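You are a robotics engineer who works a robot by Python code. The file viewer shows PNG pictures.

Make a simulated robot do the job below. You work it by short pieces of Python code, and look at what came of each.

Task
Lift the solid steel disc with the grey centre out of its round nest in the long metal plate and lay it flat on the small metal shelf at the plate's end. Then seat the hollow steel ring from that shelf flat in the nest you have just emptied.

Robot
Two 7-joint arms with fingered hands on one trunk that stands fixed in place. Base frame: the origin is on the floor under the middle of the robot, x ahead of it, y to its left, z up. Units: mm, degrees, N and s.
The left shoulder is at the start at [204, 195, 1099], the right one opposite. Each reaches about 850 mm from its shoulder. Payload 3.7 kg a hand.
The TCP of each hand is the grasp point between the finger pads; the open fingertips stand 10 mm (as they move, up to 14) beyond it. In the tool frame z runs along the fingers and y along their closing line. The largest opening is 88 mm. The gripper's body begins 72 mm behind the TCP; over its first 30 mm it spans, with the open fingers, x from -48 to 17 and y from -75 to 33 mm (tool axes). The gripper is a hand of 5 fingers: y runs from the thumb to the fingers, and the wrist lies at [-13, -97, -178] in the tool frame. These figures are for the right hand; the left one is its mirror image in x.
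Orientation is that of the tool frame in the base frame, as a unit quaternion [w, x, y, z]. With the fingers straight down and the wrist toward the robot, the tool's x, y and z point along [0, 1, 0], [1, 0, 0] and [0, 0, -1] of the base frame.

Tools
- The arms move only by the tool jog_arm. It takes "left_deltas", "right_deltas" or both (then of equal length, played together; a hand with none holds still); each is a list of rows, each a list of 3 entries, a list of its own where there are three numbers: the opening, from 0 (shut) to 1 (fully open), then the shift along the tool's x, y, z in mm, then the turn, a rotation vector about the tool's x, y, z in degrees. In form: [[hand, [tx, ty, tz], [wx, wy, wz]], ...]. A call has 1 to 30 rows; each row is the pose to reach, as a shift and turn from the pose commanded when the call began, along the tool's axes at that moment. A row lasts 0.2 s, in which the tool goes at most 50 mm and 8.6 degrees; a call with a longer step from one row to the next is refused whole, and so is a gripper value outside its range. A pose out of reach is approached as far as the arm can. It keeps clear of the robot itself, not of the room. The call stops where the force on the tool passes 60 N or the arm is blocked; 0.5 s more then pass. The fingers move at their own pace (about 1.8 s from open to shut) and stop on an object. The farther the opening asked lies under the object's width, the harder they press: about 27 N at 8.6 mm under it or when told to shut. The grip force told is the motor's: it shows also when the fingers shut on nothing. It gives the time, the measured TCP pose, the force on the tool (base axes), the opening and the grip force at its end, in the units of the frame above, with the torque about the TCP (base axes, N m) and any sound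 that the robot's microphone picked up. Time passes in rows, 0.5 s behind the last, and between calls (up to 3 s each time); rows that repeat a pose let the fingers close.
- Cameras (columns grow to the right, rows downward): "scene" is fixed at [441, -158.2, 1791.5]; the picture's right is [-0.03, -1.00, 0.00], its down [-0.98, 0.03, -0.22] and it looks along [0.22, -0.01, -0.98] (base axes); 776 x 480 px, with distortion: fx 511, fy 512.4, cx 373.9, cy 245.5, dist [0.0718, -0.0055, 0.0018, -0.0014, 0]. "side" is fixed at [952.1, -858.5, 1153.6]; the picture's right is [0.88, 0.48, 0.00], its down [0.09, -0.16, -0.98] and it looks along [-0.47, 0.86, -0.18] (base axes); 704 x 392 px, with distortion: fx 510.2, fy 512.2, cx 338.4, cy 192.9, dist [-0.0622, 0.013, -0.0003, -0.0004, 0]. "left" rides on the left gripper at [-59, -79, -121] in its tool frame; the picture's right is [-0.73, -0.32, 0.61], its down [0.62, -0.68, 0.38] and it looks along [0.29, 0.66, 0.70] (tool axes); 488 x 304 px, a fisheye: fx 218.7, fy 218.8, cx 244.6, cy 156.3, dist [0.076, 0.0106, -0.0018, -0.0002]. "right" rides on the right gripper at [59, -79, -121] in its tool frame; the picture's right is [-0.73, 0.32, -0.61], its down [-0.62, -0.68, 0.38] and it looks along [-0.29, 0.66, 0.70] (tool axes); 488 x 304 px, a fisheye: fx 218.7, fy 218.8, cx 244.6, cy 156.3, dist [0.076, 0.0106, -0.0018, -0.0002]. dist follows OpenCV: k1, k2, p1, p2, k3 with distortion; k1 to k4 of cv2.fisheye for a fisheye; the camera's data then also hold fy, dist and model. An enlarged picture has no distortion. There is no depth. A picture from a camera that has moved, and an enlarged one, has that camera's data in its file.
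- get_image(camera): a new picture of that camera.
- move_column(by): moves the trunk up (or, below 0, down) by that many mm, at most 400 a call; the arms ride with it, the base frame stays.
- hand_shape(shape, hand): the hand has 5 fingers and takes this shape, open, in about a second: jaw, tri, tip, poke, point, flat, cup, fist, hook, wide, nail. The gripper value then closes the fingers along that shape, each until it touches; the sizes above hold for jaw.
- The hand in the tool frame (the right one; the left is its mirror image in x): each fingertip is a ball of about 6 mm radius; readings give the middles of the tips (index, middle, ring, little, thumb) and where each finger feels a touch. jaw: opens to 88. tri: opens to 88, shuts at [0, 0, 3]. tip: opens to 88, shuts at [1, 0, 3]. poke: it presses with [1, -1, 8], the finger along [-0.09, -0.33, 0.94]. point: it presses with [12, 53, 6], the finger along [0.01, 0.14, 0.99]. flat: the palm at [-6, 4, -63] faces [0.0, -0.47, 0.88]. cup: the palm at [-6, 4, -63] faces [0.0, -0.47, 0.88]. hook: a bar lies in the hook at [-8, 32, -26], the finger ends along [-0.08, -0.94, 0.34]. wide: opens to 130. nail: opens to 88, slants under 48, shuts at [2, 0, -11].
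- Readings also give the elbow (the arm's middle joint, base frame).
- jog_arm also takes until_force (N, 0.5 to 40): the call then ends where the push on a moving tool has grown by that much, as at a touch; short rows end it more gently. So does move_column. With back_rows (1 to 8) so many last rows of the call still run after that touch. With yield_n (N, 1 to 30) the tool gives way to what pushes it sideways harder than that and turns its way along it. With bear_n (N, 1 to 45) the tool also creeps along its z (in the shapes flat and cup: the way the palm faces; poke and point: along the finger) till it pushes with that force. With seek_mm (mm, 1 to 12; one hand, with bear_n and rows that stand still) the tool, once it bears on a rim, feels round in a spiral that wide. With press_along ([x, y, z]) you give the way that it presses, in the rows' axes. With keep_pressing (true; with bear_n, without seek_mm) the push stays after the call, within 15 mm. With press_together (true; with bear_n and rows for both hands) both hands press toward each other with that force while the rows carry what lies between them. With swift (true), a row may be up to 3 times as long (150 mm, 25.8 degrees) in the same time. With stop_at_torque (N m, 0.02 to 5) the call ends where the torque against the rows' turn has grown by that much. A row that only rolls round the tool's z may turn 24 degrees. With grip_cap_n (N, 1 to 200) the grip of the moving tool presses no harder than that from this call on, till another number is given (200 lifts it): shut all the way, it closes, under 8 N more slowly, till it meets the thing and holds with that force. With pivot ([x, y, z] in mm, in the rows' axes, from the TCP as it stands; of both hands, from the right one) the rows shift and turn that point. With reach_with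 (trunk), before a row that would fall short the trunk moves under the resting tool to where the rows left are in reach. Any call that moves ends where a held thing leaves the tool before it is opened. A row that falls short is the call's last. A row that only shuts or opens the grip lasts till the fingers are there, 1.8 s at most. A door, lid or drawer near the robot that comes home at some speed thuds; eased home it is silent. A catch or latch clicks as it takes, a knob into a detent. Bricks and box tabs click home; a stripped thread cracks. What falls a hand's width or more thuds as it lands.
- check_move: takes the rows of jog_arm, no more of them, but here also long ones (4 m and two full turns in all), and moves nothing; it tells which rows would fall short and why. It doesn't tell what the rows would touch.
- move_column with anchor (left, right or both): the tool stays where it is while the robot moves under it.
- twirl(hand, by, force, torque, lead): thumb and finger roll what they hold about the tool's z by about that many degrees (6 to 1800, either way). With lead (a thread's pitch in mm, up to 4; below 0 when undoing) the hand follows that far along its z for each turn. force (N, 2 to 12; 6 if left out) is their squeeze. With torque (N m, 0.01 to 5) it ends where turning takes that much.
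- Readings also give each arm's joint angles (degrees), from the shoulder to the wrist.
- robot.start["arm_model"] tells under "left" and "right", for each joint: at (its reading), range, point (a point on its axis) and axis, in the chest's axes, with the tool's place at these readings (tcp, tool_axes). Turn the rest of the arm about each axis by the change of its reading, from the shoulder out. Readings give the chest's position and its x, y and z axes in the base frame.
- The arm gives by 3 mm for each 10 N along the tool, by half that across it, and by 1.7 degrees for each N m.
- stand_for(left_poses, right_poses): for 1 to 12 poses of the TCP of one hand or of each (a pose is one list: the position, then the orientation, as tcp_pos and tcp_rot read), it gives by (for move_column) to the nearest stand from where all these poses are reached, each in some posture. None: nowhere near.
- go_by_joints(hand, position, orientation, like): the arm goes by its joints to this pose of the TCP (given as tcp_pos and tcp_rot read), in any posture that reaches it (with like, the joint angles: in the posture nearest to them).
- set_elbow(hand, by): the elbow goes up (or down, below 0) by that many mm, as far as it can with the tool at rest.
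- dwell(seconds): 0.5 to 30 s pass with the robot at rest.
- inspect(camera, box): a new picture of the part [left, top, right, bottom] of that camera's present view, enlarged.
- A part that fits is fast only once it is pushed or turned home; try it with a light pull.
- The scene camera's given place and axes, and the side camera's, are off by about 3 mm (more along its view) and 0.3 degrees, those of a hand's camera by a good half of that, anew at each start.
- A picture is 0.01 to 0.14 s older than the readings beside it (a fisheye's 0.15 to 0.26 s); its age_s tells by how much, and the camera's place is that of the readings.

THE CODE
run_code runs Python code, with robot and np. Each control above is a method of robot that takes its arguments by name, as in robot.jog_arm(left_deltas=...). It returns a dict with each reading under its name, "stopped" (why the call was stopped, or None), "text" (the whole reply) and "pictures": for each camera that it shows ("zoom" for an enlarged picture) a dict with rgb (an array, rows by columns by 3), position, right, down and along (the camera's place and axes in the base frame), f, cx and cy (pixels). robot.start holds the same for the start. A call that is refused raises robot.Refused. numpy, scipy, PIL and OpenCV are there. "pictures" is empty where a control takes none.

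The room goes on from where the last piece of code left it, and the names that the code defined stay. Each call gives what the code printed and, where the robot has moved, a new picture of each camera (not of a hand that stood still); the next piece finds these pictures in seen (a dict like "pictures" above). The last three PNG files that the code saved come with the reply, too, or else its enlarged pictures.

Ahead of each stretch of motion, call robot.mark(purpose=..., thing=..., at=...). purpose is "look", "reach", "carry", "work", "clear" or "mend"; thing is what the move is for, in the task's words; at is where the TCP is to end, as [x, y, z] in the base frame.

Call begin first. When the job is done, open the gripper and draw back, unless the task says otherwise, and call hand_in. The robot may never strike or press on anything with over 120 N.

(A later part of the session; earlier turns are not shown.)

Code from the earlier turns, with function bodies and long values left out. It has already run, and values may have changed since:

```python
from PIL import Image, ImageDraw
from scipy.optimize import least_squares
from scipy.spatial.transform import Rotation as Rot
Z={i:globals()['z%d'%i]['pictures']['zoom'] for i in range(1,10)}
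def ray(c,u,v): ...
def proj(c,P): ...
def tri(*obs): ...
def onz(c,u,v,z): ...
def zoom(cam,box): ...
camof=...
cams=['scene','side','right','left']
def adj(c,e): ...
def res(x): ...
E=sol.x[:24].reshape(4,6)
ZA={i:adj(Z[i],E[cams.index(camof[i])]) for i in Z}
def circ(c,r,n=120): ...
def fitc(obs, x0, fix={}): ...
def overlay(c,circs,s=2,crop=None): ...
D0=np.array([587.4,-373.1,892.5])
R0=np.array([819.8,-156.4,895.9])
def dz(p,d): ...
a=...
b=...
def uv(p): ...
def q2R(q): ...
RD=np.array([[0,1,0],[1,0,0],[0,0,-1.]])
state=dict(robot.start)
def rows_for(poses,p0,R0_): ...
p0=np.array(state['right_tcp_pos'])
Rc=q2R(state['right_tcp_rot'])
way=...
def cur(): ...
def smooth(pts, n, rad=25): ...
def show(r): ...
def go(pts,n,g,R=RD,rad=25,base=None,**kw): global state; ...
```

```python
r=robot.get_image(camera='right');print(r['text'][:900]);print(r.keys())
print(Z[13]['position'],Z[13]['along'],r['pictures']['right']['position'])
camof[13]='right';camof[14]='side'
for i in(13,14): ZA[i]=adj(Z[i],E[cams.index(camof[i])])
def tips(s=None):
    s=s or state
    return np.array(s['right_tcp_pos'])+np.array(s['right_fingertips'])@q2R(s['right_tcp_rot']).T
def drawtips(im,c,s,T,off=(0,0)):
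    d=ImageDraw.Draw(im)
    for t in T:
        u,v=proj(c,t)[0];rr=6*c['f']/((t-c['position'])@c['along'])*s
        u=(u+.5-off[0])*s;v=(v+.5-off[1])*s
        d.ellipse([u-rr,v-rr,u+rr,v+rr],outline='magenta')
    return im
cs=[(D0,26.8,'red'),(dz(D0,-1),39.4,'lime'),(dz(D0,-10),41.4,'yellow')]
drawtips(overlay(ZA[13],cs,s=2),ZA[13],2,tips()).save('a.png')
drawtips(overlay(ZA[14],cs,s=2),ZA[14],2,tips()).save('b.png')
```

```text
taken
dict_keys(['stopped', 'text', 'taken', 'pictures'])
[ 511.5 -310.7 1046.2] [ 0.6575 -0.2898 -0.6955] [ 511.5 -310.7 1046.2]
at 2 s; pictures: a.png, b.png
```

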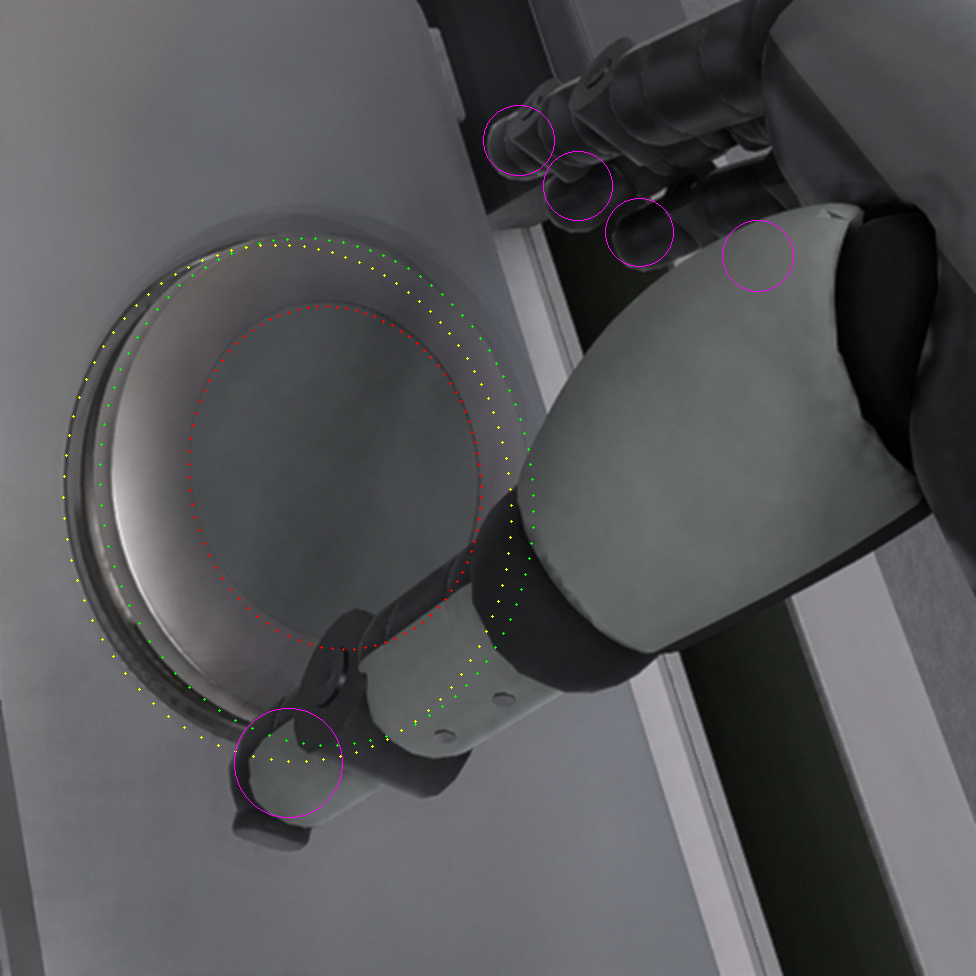

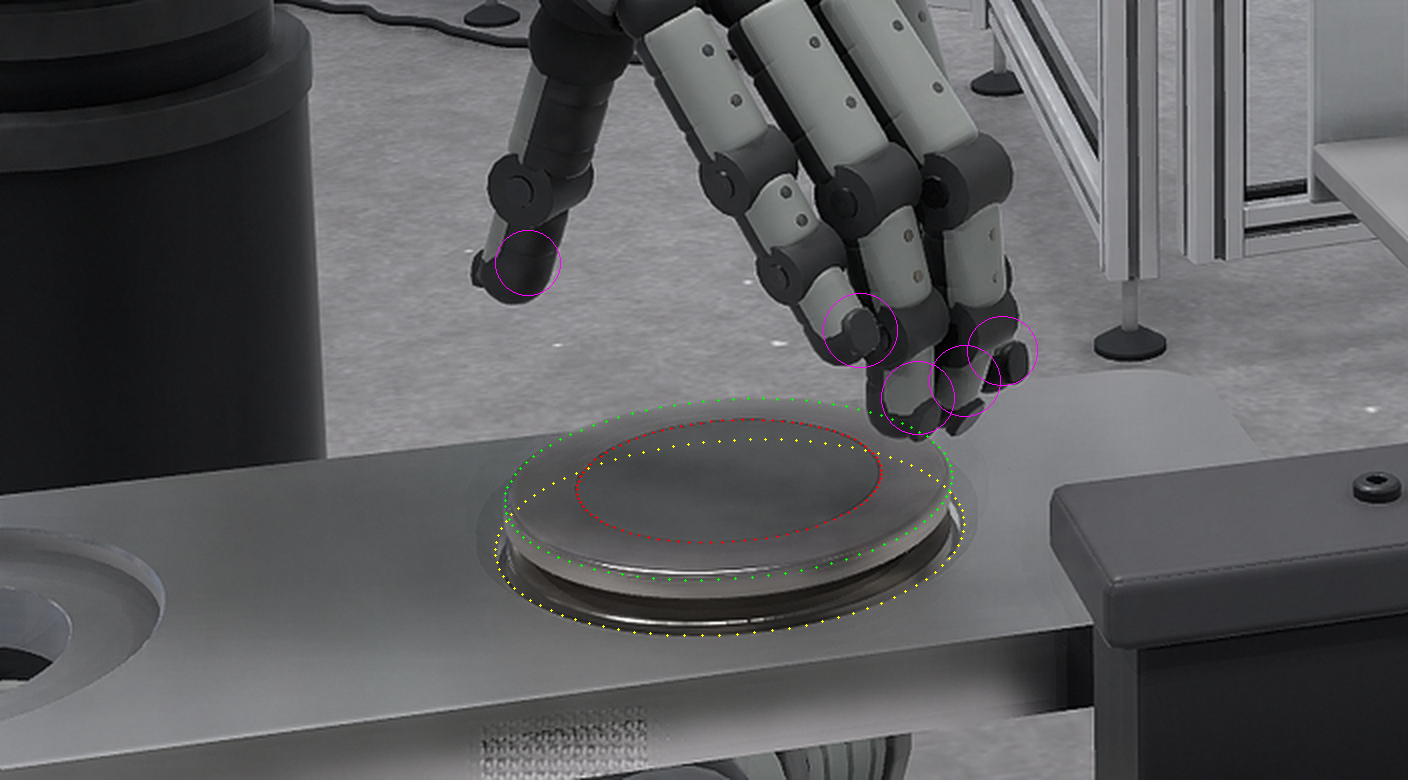

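```python
r=robot.check_move(right_deltas=[[1,[0,0,0],[0,0,0]]]);print(r['text']);print(tips().round(1))
def fk(s):
    m=robot.start['arm_model']['right'];q=np.array(s['right_joint angles'])-m['at']
    R=np.eye(3);t=np.zeros(3)
    for a,p,ax in zip(q,m['point'],m['axis']):
        Ri=Rot.from_rotvec(np.radians(a)*np.array(ax)/np.linalg.norm(ax)).as_matrix();p=np.array(p)
        t=t+R@(p-Ri@p);R=R@Ri
    C=np.array(s['chest axes']).T
    return np.array(s['chest position'])+C@(R@np.array(m['tcp'])+t)
print(fk(robot.start),fk(state))
print('grey',fitc([(ZA[13],[(94.5,235),(240,240),(160,150),(110,177),(215,178),(110,288)])],[587,-373,892.5,26.8],fix={3:26.8}))
print('grey',fitc([(ZA[13],[(94.5,235),(240,240),(160,150),(110,177),(215,178),(110,288)])],[587,-373,892.5,26.8],fix={3:26.8,2:893}))
```

```text
every row is in reach
right fingertips at the last pose, as now bent (base frame): [[637.0, -365.0, 923.0], [638.0, -379.0, 922.0], [637.0, -393.0, 925.0], [635.0, -406.0, 941.0], [538.0, -370.0, 924.0]]
[[ 638.8 -363.4  922.7]
 [ 640.2 -377.4  922.5]
 [ 639.8 -391.2  924.2]
 [ 637.8 -404.5  940.2]
 [ 539.7 -368.9  923.3]]
[ 478.48077853 -357.80660666 1101.86645994] [ 589.9320512  -369.40481484  926.2723475 ]
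grey (array([ 587.41, -372.39,  893.25,   26.8 ]), array([-1.3,  0.1,  0.9,  0.3, -1. ,  0.7, -0. ]))
grey (array([ 587.54, -372.45,  893.  ,   26.8 ]), array([-1.2,  0.3,  1. ,  0.3, -0.9,  0.8,  0. ,  0. ]))
at 2 s; pictures: scene, side
```

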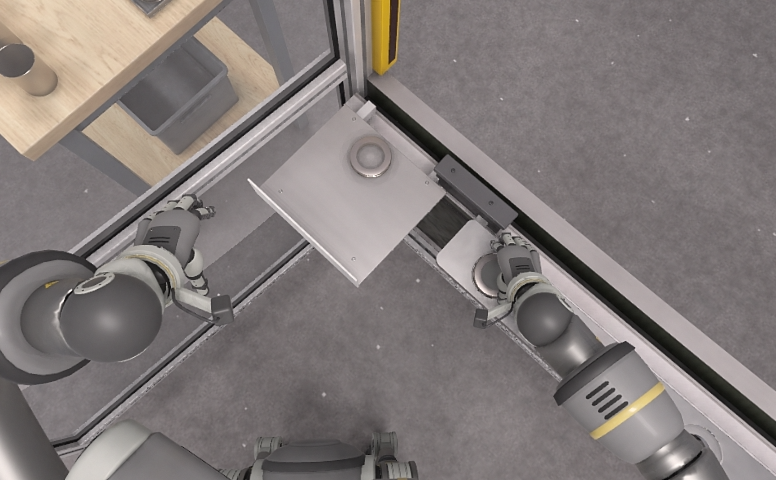

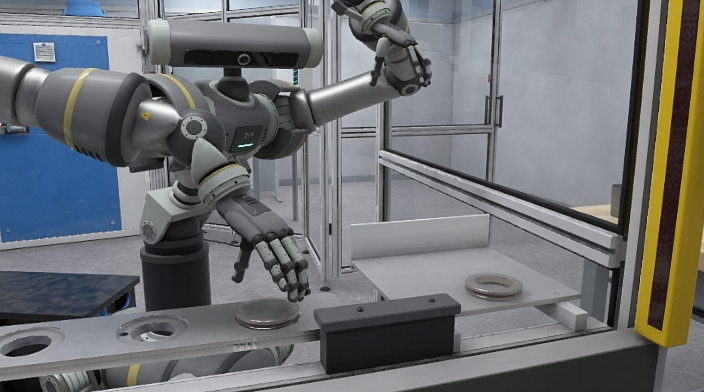

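```python
def cmdpos():
    import re,ast
    t=robot.check_move(right_deltas=[[float(min(1,state['right_opening']/88)),[0,0,0],[0,0,0]]])['text']
    T=np.array(ast.literal_eval(re.search(r'\(base frame\): (\[\[.*\]\])',t).group(1)))
    return (T-np.array(state['right_fingertips'])@RD.T).mean(0)
cp=cmdpos();print(cp)
robot.mark(purpose='reach',thing='solid steel disc with the grey centre',at=[588,-370,893])
go([[586.8,-370,892.8]],7,1,base=cp,until_force=4)
Z[15]=zoom('side',[215,270,325,340]);Z[16]=zoom('right',[160,120,330,290])
```

```text
[ 587.62 -370.18  925.34]
clock: 4.3
left_tcp_pos: [585.5, 49.7, 1180.7]
left_tcp_rot: [0.0, 0.707, 0.707, -0.001]
left_ft_force: [-0.1, -0.9, -0.8]
left_torque: [-0.04, 0.02, 0.05]
left_opening: 87.3
left_grasp_force: 0.2
left_shape: jaw
left_fingertips: [[-5.5, 48.5, 1.4], [9.1, 50.0, 2.4], [23.3, 50.7, -0.4], [35.4, 47.3, -16.2], [-0.4, -50.0, 1.8]]
left_joint angles: [138.4, 28.3, -59.5, 112.4, 80.3, -115.2, 77.1]
left_elbow: [488.7, 330.6, 1203.2]
right_tcp_pos: [587.5, -369.7, 893.6]
right_tcp_rot: [0.0, 0.707, 0.707, 0.001]
right_ft_force: [-1.1, -0.6, 0.0]
right_torque: [0.01, -0.02, 0.01]
right_opening: 87.3
right_grasp_force: 0.1
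right_shape: jaw
right_fingertips: [[5.3, 48.9, 2.3], [-8.7, 50.3, 2.5], [-22.5, 49.9, 0.7], [-35.8, 48.0, -15.3], [-0.4, -50.2, 1.5]]
right_touch: [-, [-7.8, 52.4, 10.0], -, -, -]
right_joint angles: [34.4, 101.2, -15.2, 126.3, 63.3, -45.2, 49.5]
right_elbow: [230.3, -526.0, 1158.9]
right joints allow a turn about the tool's z of: [150.0, -200.0]
trunk travel left (down, up): [-125.0, 290.0]
chest position: [187.0, 0.1, 1110.9]
chest axes: [[0.8522, 0.0, -0.5232], [0.0, 1.0, -0.0001], [0.5232, 0.0, 0.8522]]
at 4 s; pictures: scene, right, side, 025_zoom.png, 026_zoom.png
```

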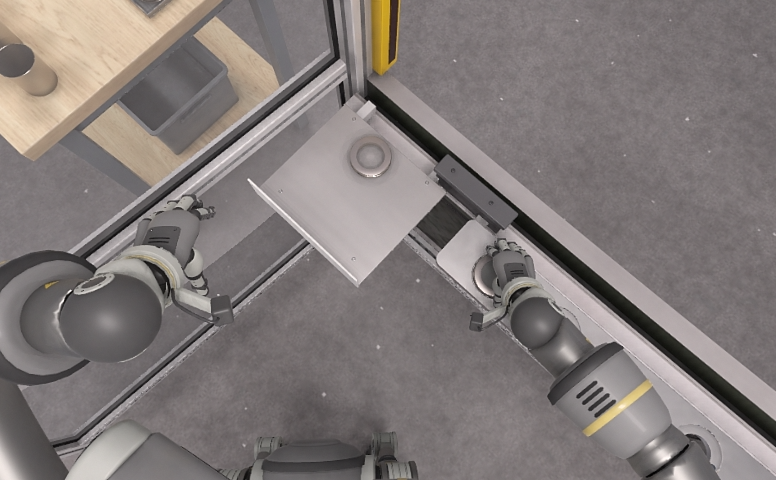

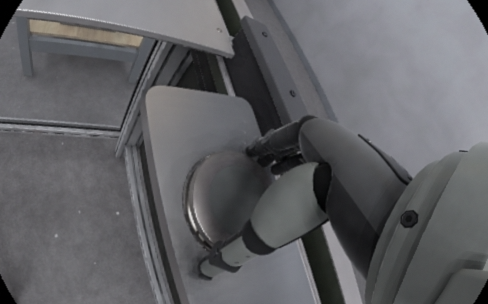

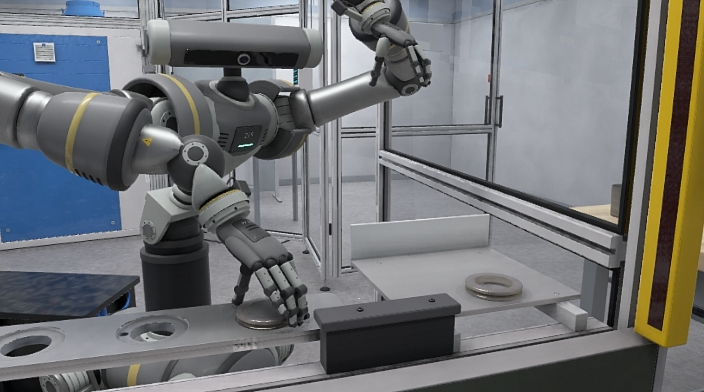

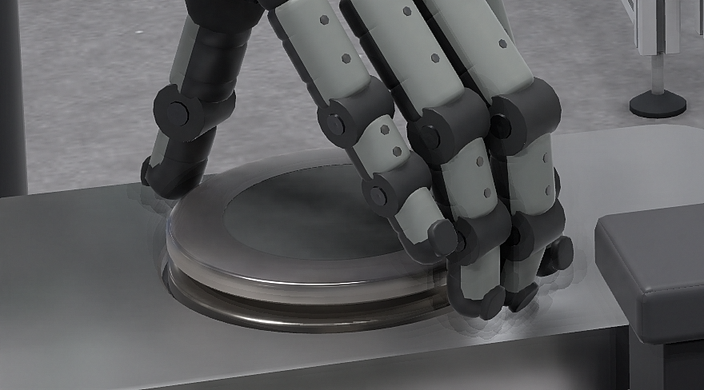

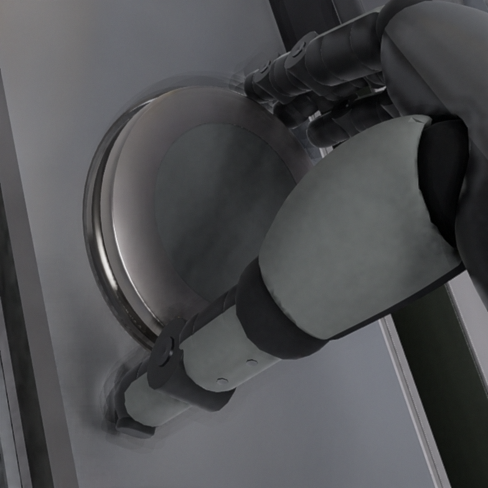

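```python
def brief(s):
    print('stopped:',s['stopped'])
    print('\n'.join(l for l in s['text'].split('\n') if not l.startswith(('left_','chest','trunk'))))
robot.mark(purpose='reach',thing='solid steel disc with the grey centre',at=[587.5,-369.7,893.6])
state=robot.jog_arm(right_deltas=[[0,[0,0,0],[0,0,0]]]);brief(state)
Z[15]=zoom('side',[215,270,325,340]);Z[16]=zoom('right',[160,120,330,290])
```

```text
stopped: None
clock: 5.4
right_tcp_pos: [587.7, -369.6, 893.6]
right_tcp_rot: [0.002, 0.707, 0.707, 0.002]
right_ft_force: [0.5, 0.2, 1.2]
right_mean force: [0.61, 0.02, 1.34]
right_torque: [-0.04, -0.09, 0.03]
right_opening: 73.8
right_grasp_force: 27.4
right_shape: jaw
right_fingertips: [[5.8, 43.6, 3.1], [-8.4, 43.5, 3.3], [-22.6, 39.9, -0.4], [-36.3, 39.1, -11.6], [1.3, -42.1, 2.8]]
right_touch: [[4.6, 39.5, 1.4], [-9.4, 42.6, 5.9], [-21.3, 36.1, -0.2], -, [-0.4, -38.8, 1.6]]
right_joint angles: [34.4, 101.2, -15.3, 126.3, 63.2, -45.2, 49.6]
right_elbow: [230.3, -526.0, 1158.9]
right joints allow a turn about the tool's z of: [150.0, -200.0]
at 5 s; pictures: scene, right, side, 029_zoom.png, 030_zoom.png
```

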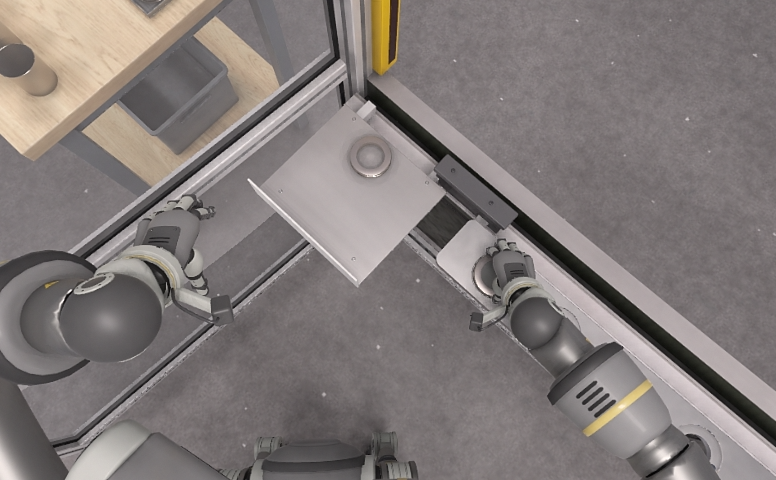

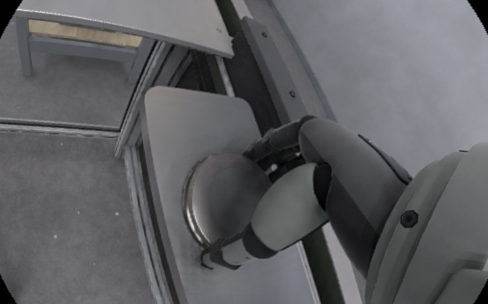

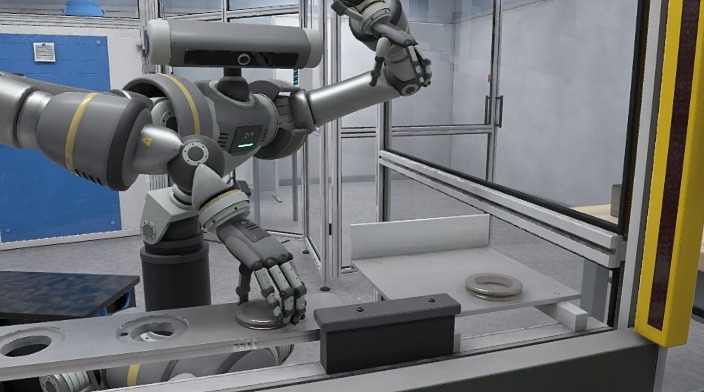

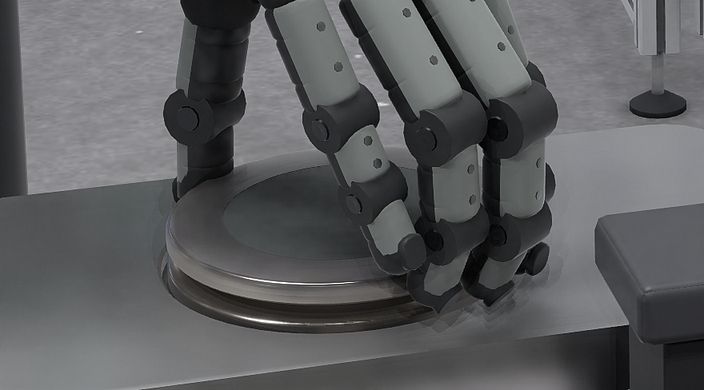

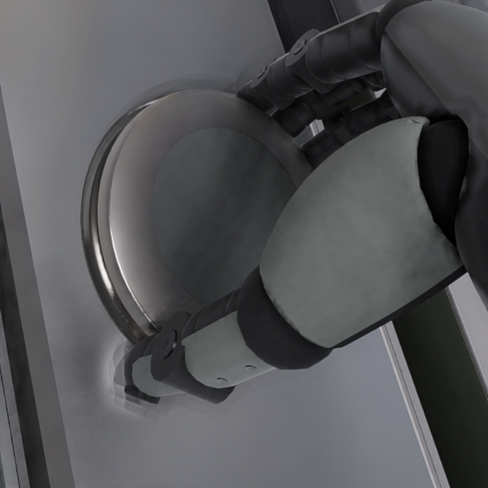

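```python
robot.mark(purpose='carry',thing='solid steel disc with the grey centre',at=[587.5,-369.7,935])
state=robot.jog_arm(right_deltas=[[0,[0,0,-d],[0,0,0]] for d in (2,6,13,22,31,38,42)]);brief(state)
Z[15]=zoom('side',[215,250,335,340]);Z[16]=zoom('right',[160,120,330,290])
```

```text
stopped: None
clock: 7.2
right_tcp_pos: [587.7, -369.1, 934.8]
right_tcp_rot: [0.0, 0.708, 0.706, 0.0]
right_ft_force: [-0.7, -0.5, -3.4]
right_torque: [0.02, -0.02, 0.02]
right_opening: 74.4
right_grasp_force: 26.4
right_shape: jaw
right_fingertips: [[5.8, 43.6, 3.1], [-8.4, 43.5, 3.3], [-24.2, 39.9, 0.0], [-36.3, 39.1, -11.6], [-0.9, -40.7, 2.9]]
right_touch: [[5.4, 40.4, 1.6], [-9.8, 41.0, 3.2], [-22.3, 35.8, 0.9], -, [-0.5, -36.2, 1.1]]
right_joint angles: [36.7, 107.0, -13.6, 126.5, 72.1, -44.7, 46.9]
right_elbow: [221.7, -513.4, 1191.3]
right joints allow a turn about the tool's z of: [150.0, -200.0]
at 7 s; pictures: scene, right, side, 033_zoom.png, 034_zoom.png
```

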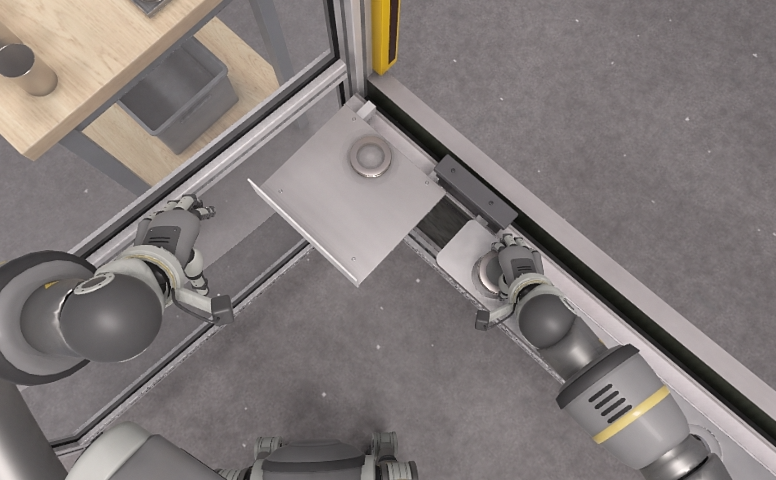

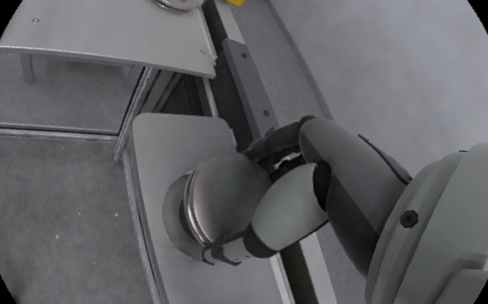

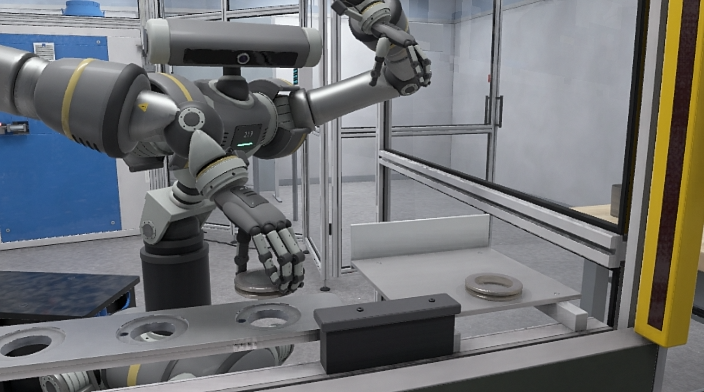

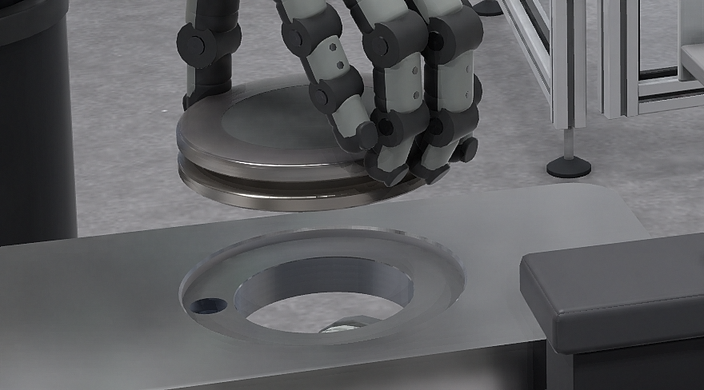

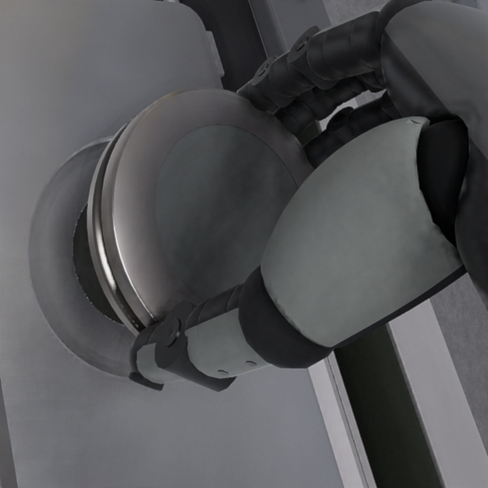

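```python
ZA[15]=adj(Z[15],E[1]);ZA[16]=adj(Z[16],E[2])
def circ3(c,r,tilt,n=120,dzz=0):
    R=Rot.from_rotvec(np.radians([tilt[0],tilt[1],0])).as_matrix()
    return circ([0,0,dzz],r,n)@R.T+np.array(c)
def overlay3(c,cen,tilt,specs,s=2,crop=None,extra=[]):
    im=Image.fromarray(c['rgb'].astype('uint8'));im=im.resize((im.width*s,im.height*s),Image.LANCZOS);d=ImageDraw.Draw(im)
    L=[(circ3(cen,r,tilt,90,h),col) for r,h,col in specs]+[(circ(cc,r,90),col) for cc,r,col in extra]
    for P,col in L:
        for u,v in proj(c,P):
            u=(u+.5)*s;v=(v+.5)*s;d.ellipse([u-1,v-1,u+1,v+1],fill=col)
    if crop: im=im.crop([a*s for a in crop])
    return im
def fit3(obs,x0,prior=None):
    # obs: (cam,r,dz,pts)
    def f(x):
        r=[]
        for c,rad,h,pts in obs:
            q=proj(c,circ3(x[:3],rad,x[3:5],721,h))[:-1];cen=q.mean(0)
            for p in np.array(pts,float):
                k=np.hypot(*(q-p).T).argmin();t=q[(k+1)%720]-q[k-1];n=np.array([t[1],-t[0]]);n/=np.linalg.norm(n)
                if n@(q[k]-cen)<0:n=-n
                r.append(n@(p-q[k]))
        if prior is not None: r+=list((x-np.array(x0))/np.array(prior))
        return np.array(r)
    s=least_squares(f,np.array(x0,float),x_scale=1,diff_step=None);return s.x.round(2),s.fun.round(1)
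SP=[(26.8,0,'red'),(39.4,-1,'lime'),(39.4,-4.3,'cyan'),(39,-13,'yellow')]
cen=[588.5,-372.8,934]
overlay3(ZA[15],cen,[0,0],SP,s=3,crop=[150,50,500,360],extra=[([587.4,-373.1,882.5],41.4,'orange')]).save('a.png')
overlay3(ZA[16],cen,[0,0],SP,s=3,crop=[0,60,340,420],extra=[([587.4,-373.1,882.5],41.4,'orange')]).save('b.png')
```

```text
at 7 s; pictures: a.png, b.png
```

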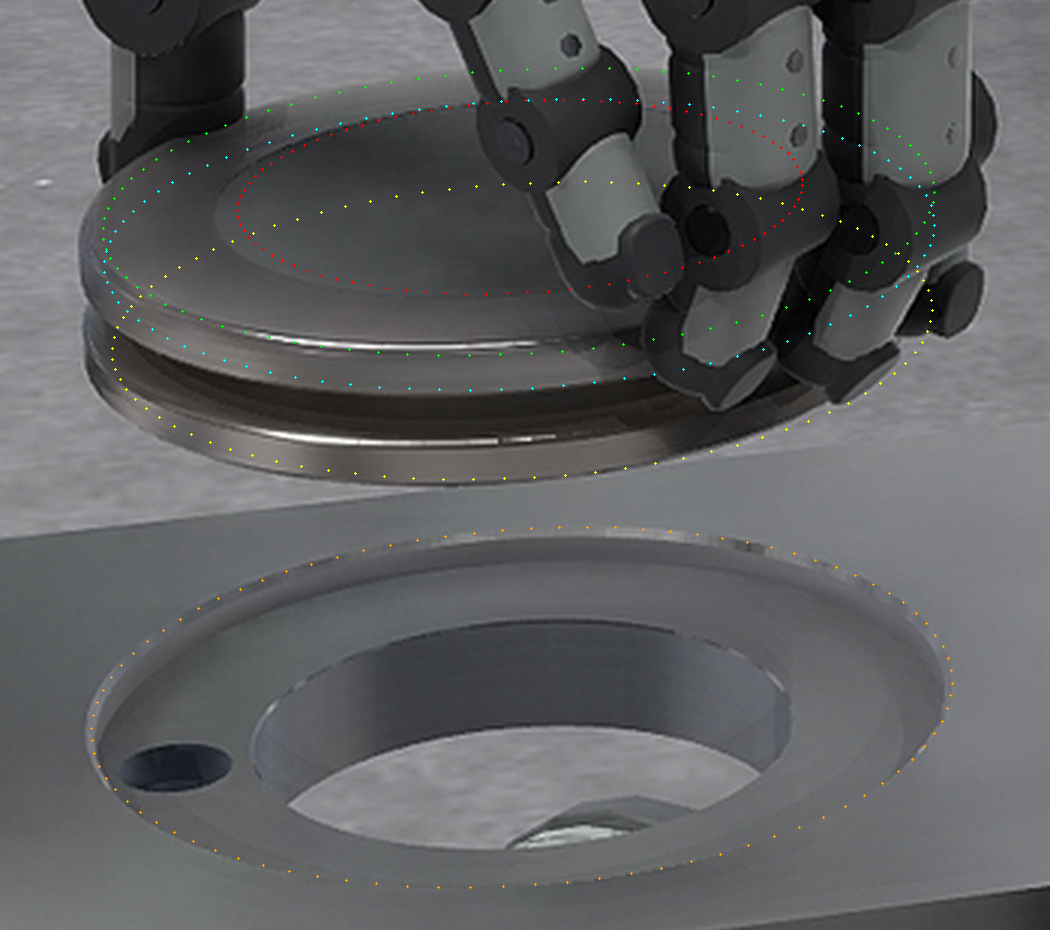

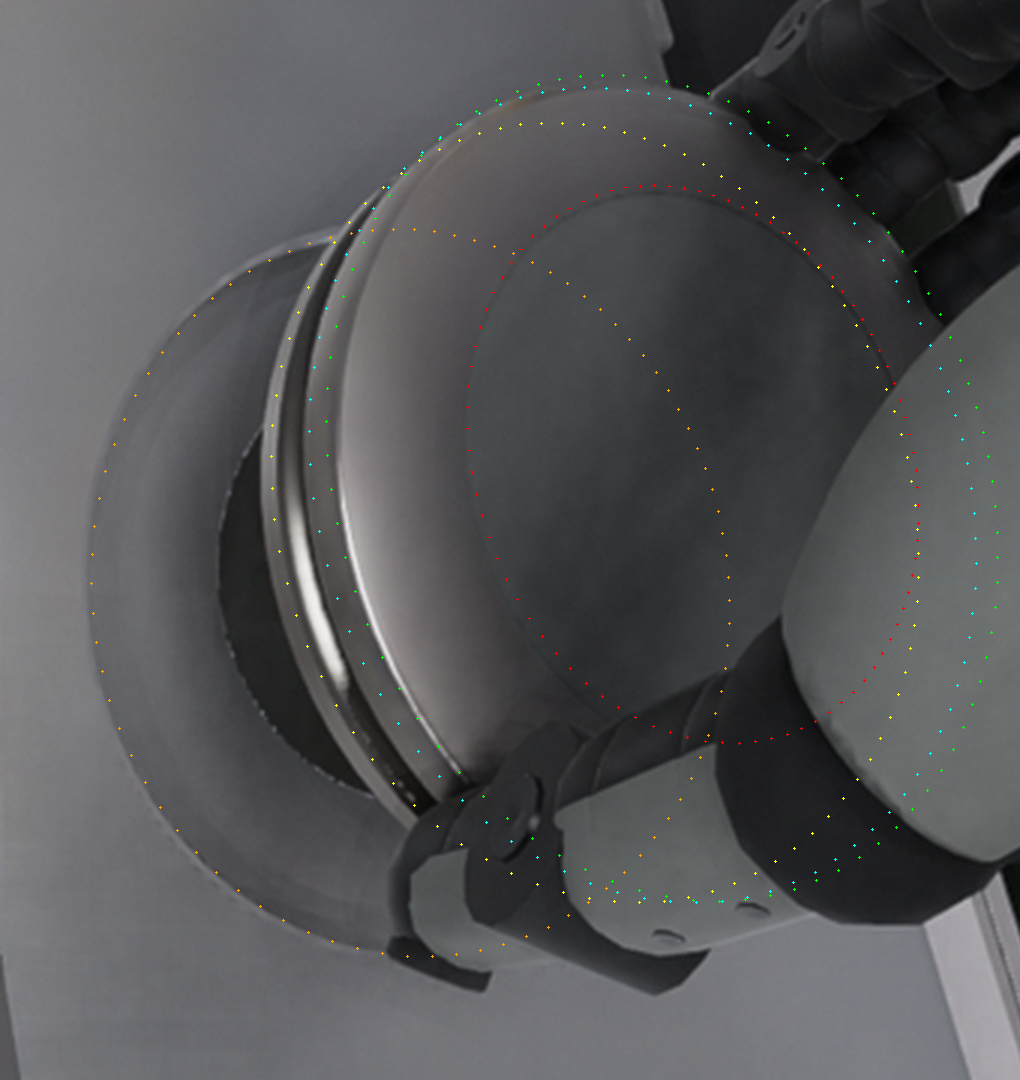

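```python
def go(pts,n,g,R=RD,rad=25,base=None,**kw):
    global state
    p0=np.array(base,float)
    P=smooth([p0]+list(pts),n,rad)
    G=g if hasattr(g,'__len__') else [g]*n
    state=robot.jog_arm(right_deltas=rows_for([(gg,p,R) for gg,p in zip(G,P)],p0,R),**kw)
    brief(state);return state
cp=cmdpos();print(cp)
robot.mark(purpose='carry',thing='solid steel disc with the grey centre',at=[686,-137,897])
go([[686,-137,938],[686,-137,904]],14,0,base=cp,rad=22)
if state['stopped'] is None and state['right_opening']>65:
    state=robot.jog_arm(right_deltas=[[0,[0,0,d],[0,0,0]] for d in np.arange(1.5,13,1.5).tolist()],until_force=3);brief(state)
Z[17]=zoom('side',[350,230,540,330]);Z[18]=zoom('right',[140,60,330,290])
```

```text
[ 586.92 -370.    934.14]
stopped: None
clock: 10.6
right_tcp_pos: [684.8, -136.9, 905.6]
right_tcp_rot: [0.001, 0.708, 0.706, 0.0]
right_ft_force: [1.2, -0.3, -2.7]
right_torque: [0.01, 0.0, -0.01]
right_opening: 74.0
right_grasp_force: 27.2
right_shape: jaw
right_fingertips: [[6.2, 41.6, 4.5], [-9.4, 43.1, 3.3], [-22.8, 39.7, 0.9], [-36.3, 39.1, -11.6], [-0.9, -40.7, 2.9]]
right_touch: [[4.6, 39.6, 1.0], [-8.7, 40.2, 3.1], [-22.8, 36.4, 0.7], -, [1.2, -38.0, 1.2]]
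right_joint angles: [-32.8, 138.3, 54.7, 116.5, 59.4, -57.5, 86.7]
right_elbow: [445.7, -399.1, 1199.5]
right joints allow a turn about the tool's z of: [50.0, -40.0]
stopped: stopped in row 8 (right hand): the force on the tool changed by as much as was asked; the commanded pose now lies on the row's line, as far along as the tool got
clock: 12.7
right_tcp_pos: [685.3, -136.3, 897.9]
right_tcp_rot: [0.0, 0.708, 0.706, 0.0]
right_ft_force: [-0.4, 0.3, -1.1]
right_torque: [-0.02, -0.01, -0.01]
right_opening: 73.6
right_grasp_force: 26.5
right_shape: jaw
right_fingertips: [[4.7, 42.3, 2.0], [-9.4, 43.1, 3.3], [-22.1, 39.2, -0.2], [-36.3, 39.1, -11.6], [1.1, -40.1, 3.1]]
right_touch: [[3.8, 38.9, 2.0], [-9.3, 40.4, 2.5], [-22.2, 36.0, -0.1], -, [-0.1, -38.5, 0.5]]
right_joint angles: [-33.7, 138.6, 54.2, 116.3, 58.2, -57.1, 87.5]
right_elbow: [449.5, -399.3, 1195.8]
right joints allow a turn about the tool's z of: [50.0, -40.0]
stopped in row 8 (right hand): the force on the tool changed by as much as was asked; the commanded pose now lies on the row's line, as far along as the tool got
at 13 s; pictures: scene, right, side, 039_zoom.png, 040_zoom.png
```

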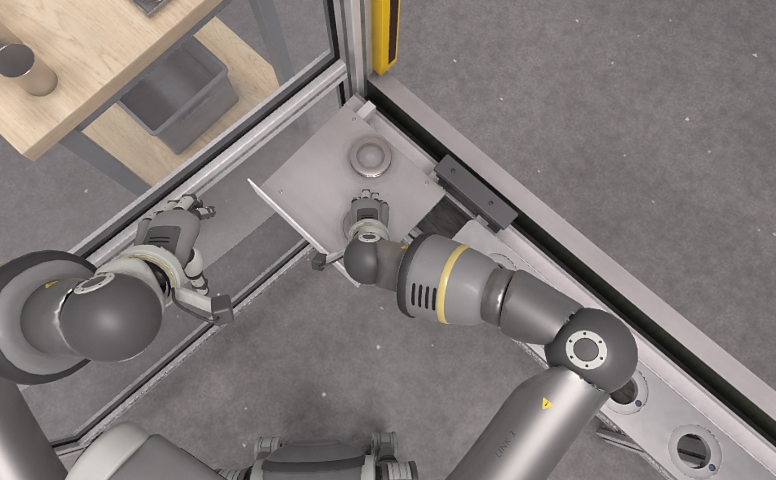

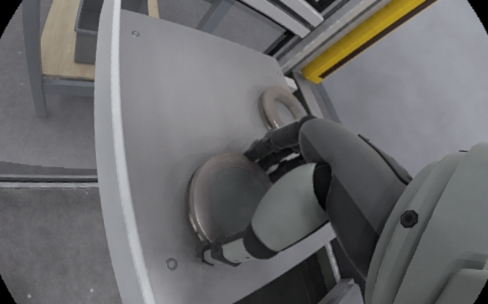

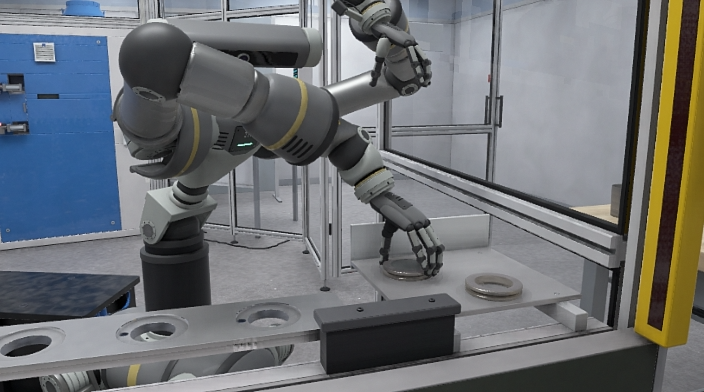

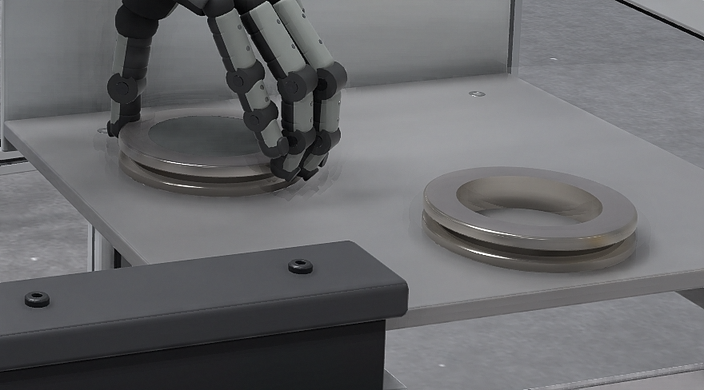

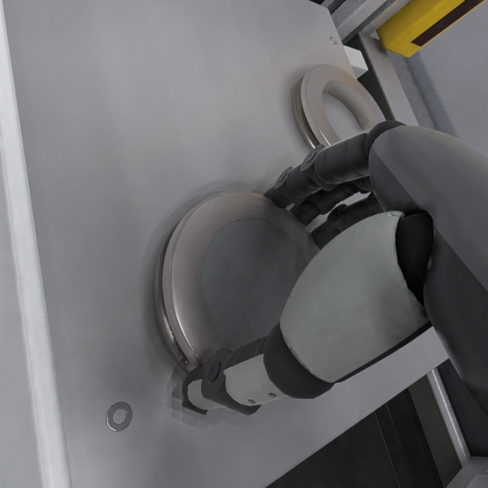

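```python
cp=cmdpos();print(cp)
P=list(smooth([cp,[cp[0],cp[1],928],[820.5,-152.5,928],[820.5,-152.5,897.5]],12))+list(smooth([[820.5,-152.5,897.5],[820.5,-152.5,955],[587.5,-369.5,955],[587.5,-369.5,893]],17))
print(robot.check_move(right_deltas=rows_for([(1,p,RD) for p in P],cp,RD))['text'])
ZA[17]=adj(Z[17],E[1]);ZA[18]=adj(Z[18],E[2])
ex=[(R0,26.8,'red'),(dz(R0,-1),39.4,'lime')]
overlay3(ZA[17],[684,-140.5,895.9],[0,0],SP,s=3,crop=[80,80,400,230],extra=ex).save('a.png')
overlay3(ZA[18],[684,-140.5,895.9],[0,0],SP,s=3,crop=[120,40,420,420],extra=ex).save('b.png')
```

```text
[ 685.68 -137.    896.92]
every row is in reach
right fingertips at the last pose, as now bent (base frame): [[630.0, -365.0, 890.0], [631.0, -379.0, 890.0], [627.0, -393.0, 893.0], [627.0, -406.0, 905.0], [547.0, -369.0, 890.0]]
at 13 s; pictures: scene, side, a.png, b.png
```

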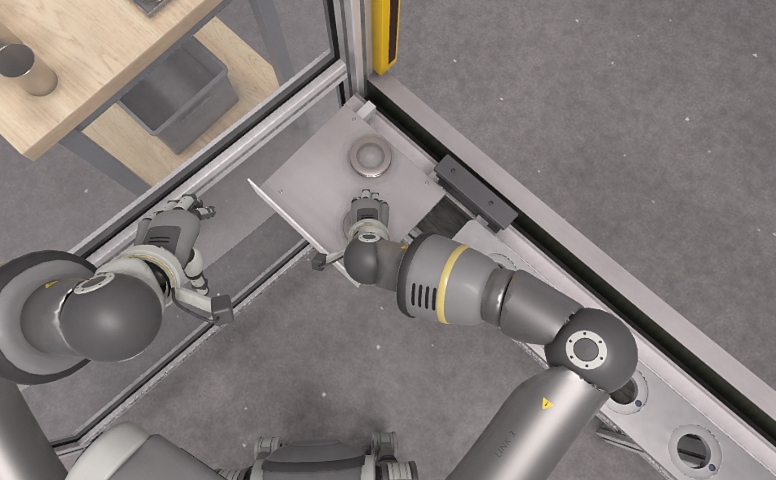

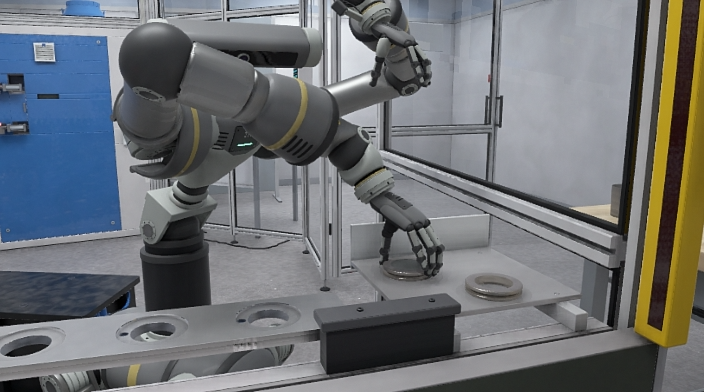

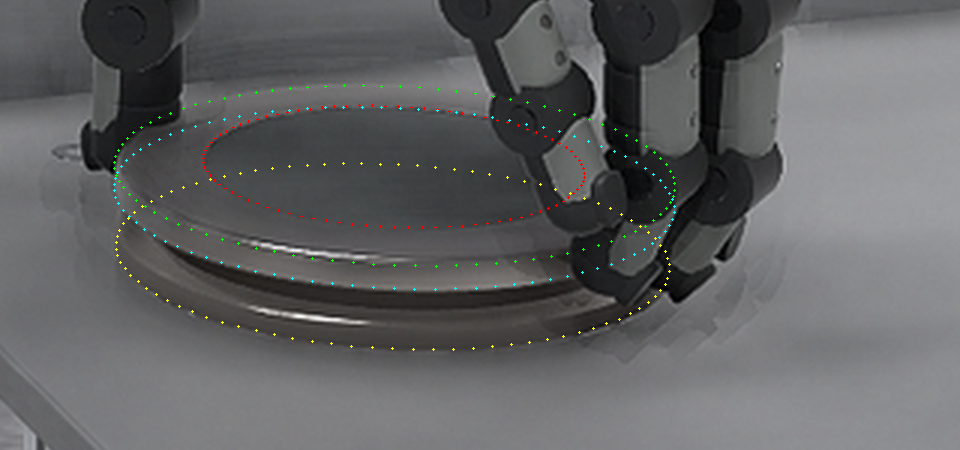

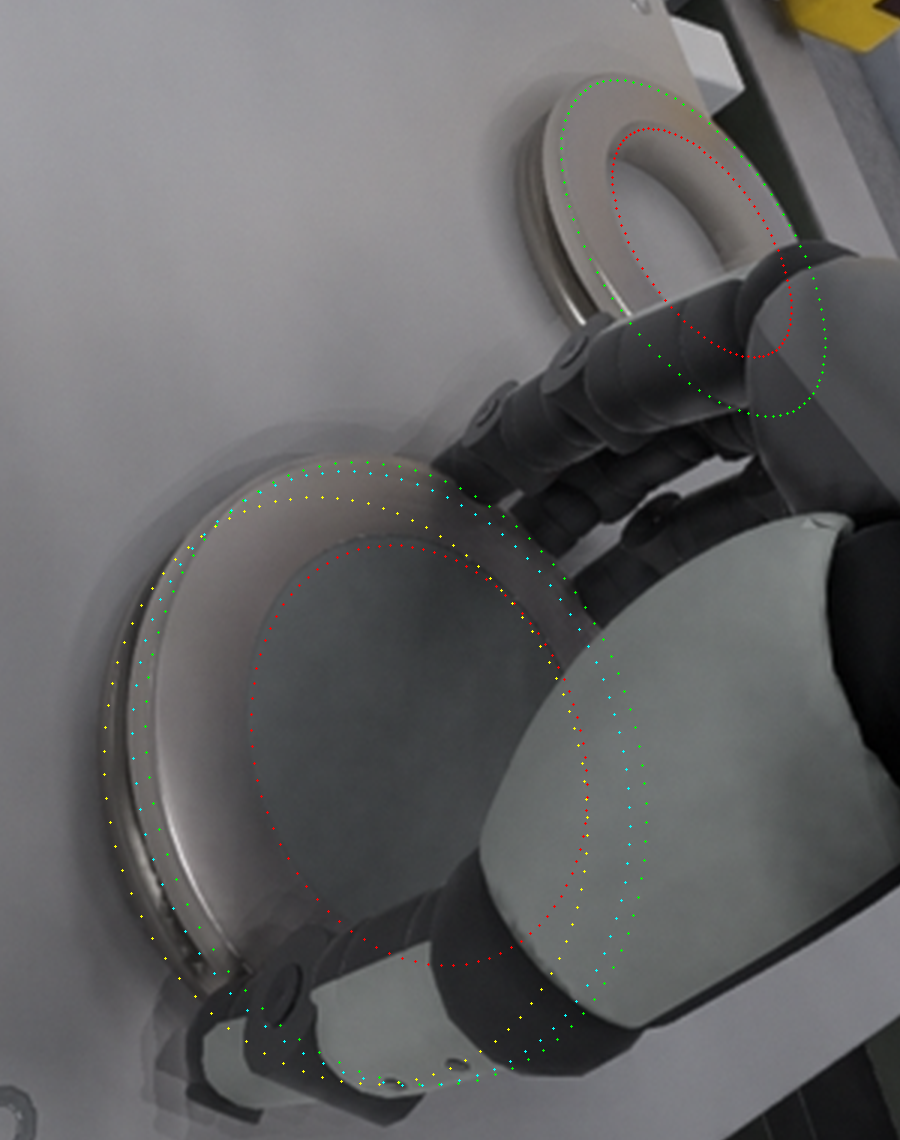

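```python
robot.mark(purpose='clear',thing='solid steel disc with the grey centre',at=[685.7,-137,920])
state=robot.jog_arm(right_deltas=[[1,[0,0,0],[0,0,0]]]+[[1,[0,0,-d],[0,0,0]] for d in (3,10,19,25)]);brief(state)
if state['stopped'] is None and state['right_opening']>85:
    robot.mark(purpose='reach',thing='hollow steel ring',at=[820.5,-152.3,898])
    b=cp+[0,0,25]
    go([[755,-145,930],[820.3,-152.5,920]],8,1,base=b,rad=60)
Z[19]=zoom('side',[370,230,550,330]);Z[20]=zoom('right',[160,120,330,290])
ZA[19]=adj(Z[19],E[1]);ZA[20]=adj(Z[20],E[2])
drawtips(overlay3(ZA[19],R0,[0,0],SP,s=2),ZA[19],2,tips()).save('a.png')
drawtips(overlay3(ZA[20],R0,[0,0],SP,s=2),ZA[20],2,tips()).save('b.png')
```

```text
stopped: None
clock: 18.9
right_tcp_pos: [686.5, -134.2, 921.0]
right_tcp_rot: [0.0, 0.708, 0.706, 0.0]
right_ft_force: [0.7, -0.2, 0.9]
right_torque: [0.02, 0.01, -0.03]
right_opening: 80.3
right_grasp_force: 0.0
right_shape: jaw
right_fingertips: [[5.6, 49.2, 2.1], [-9.7, 50.0, 3.3], [-22.7, 50.4, 0.5], [-36.0, 48.4, -16.5], [0.1, -51.0, 0.7]]
right_joint angles: [-30.8, 138.4, 55.0, 116.2, 62.2, -57.8, 85.1]
right_elbow: [444.8, -399.3, 1209.6]
right joints allow a turn about the tool's z of: [50.0, -130.0]
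at 19 s; pictures: scene, right, side, a.png, b.png
```

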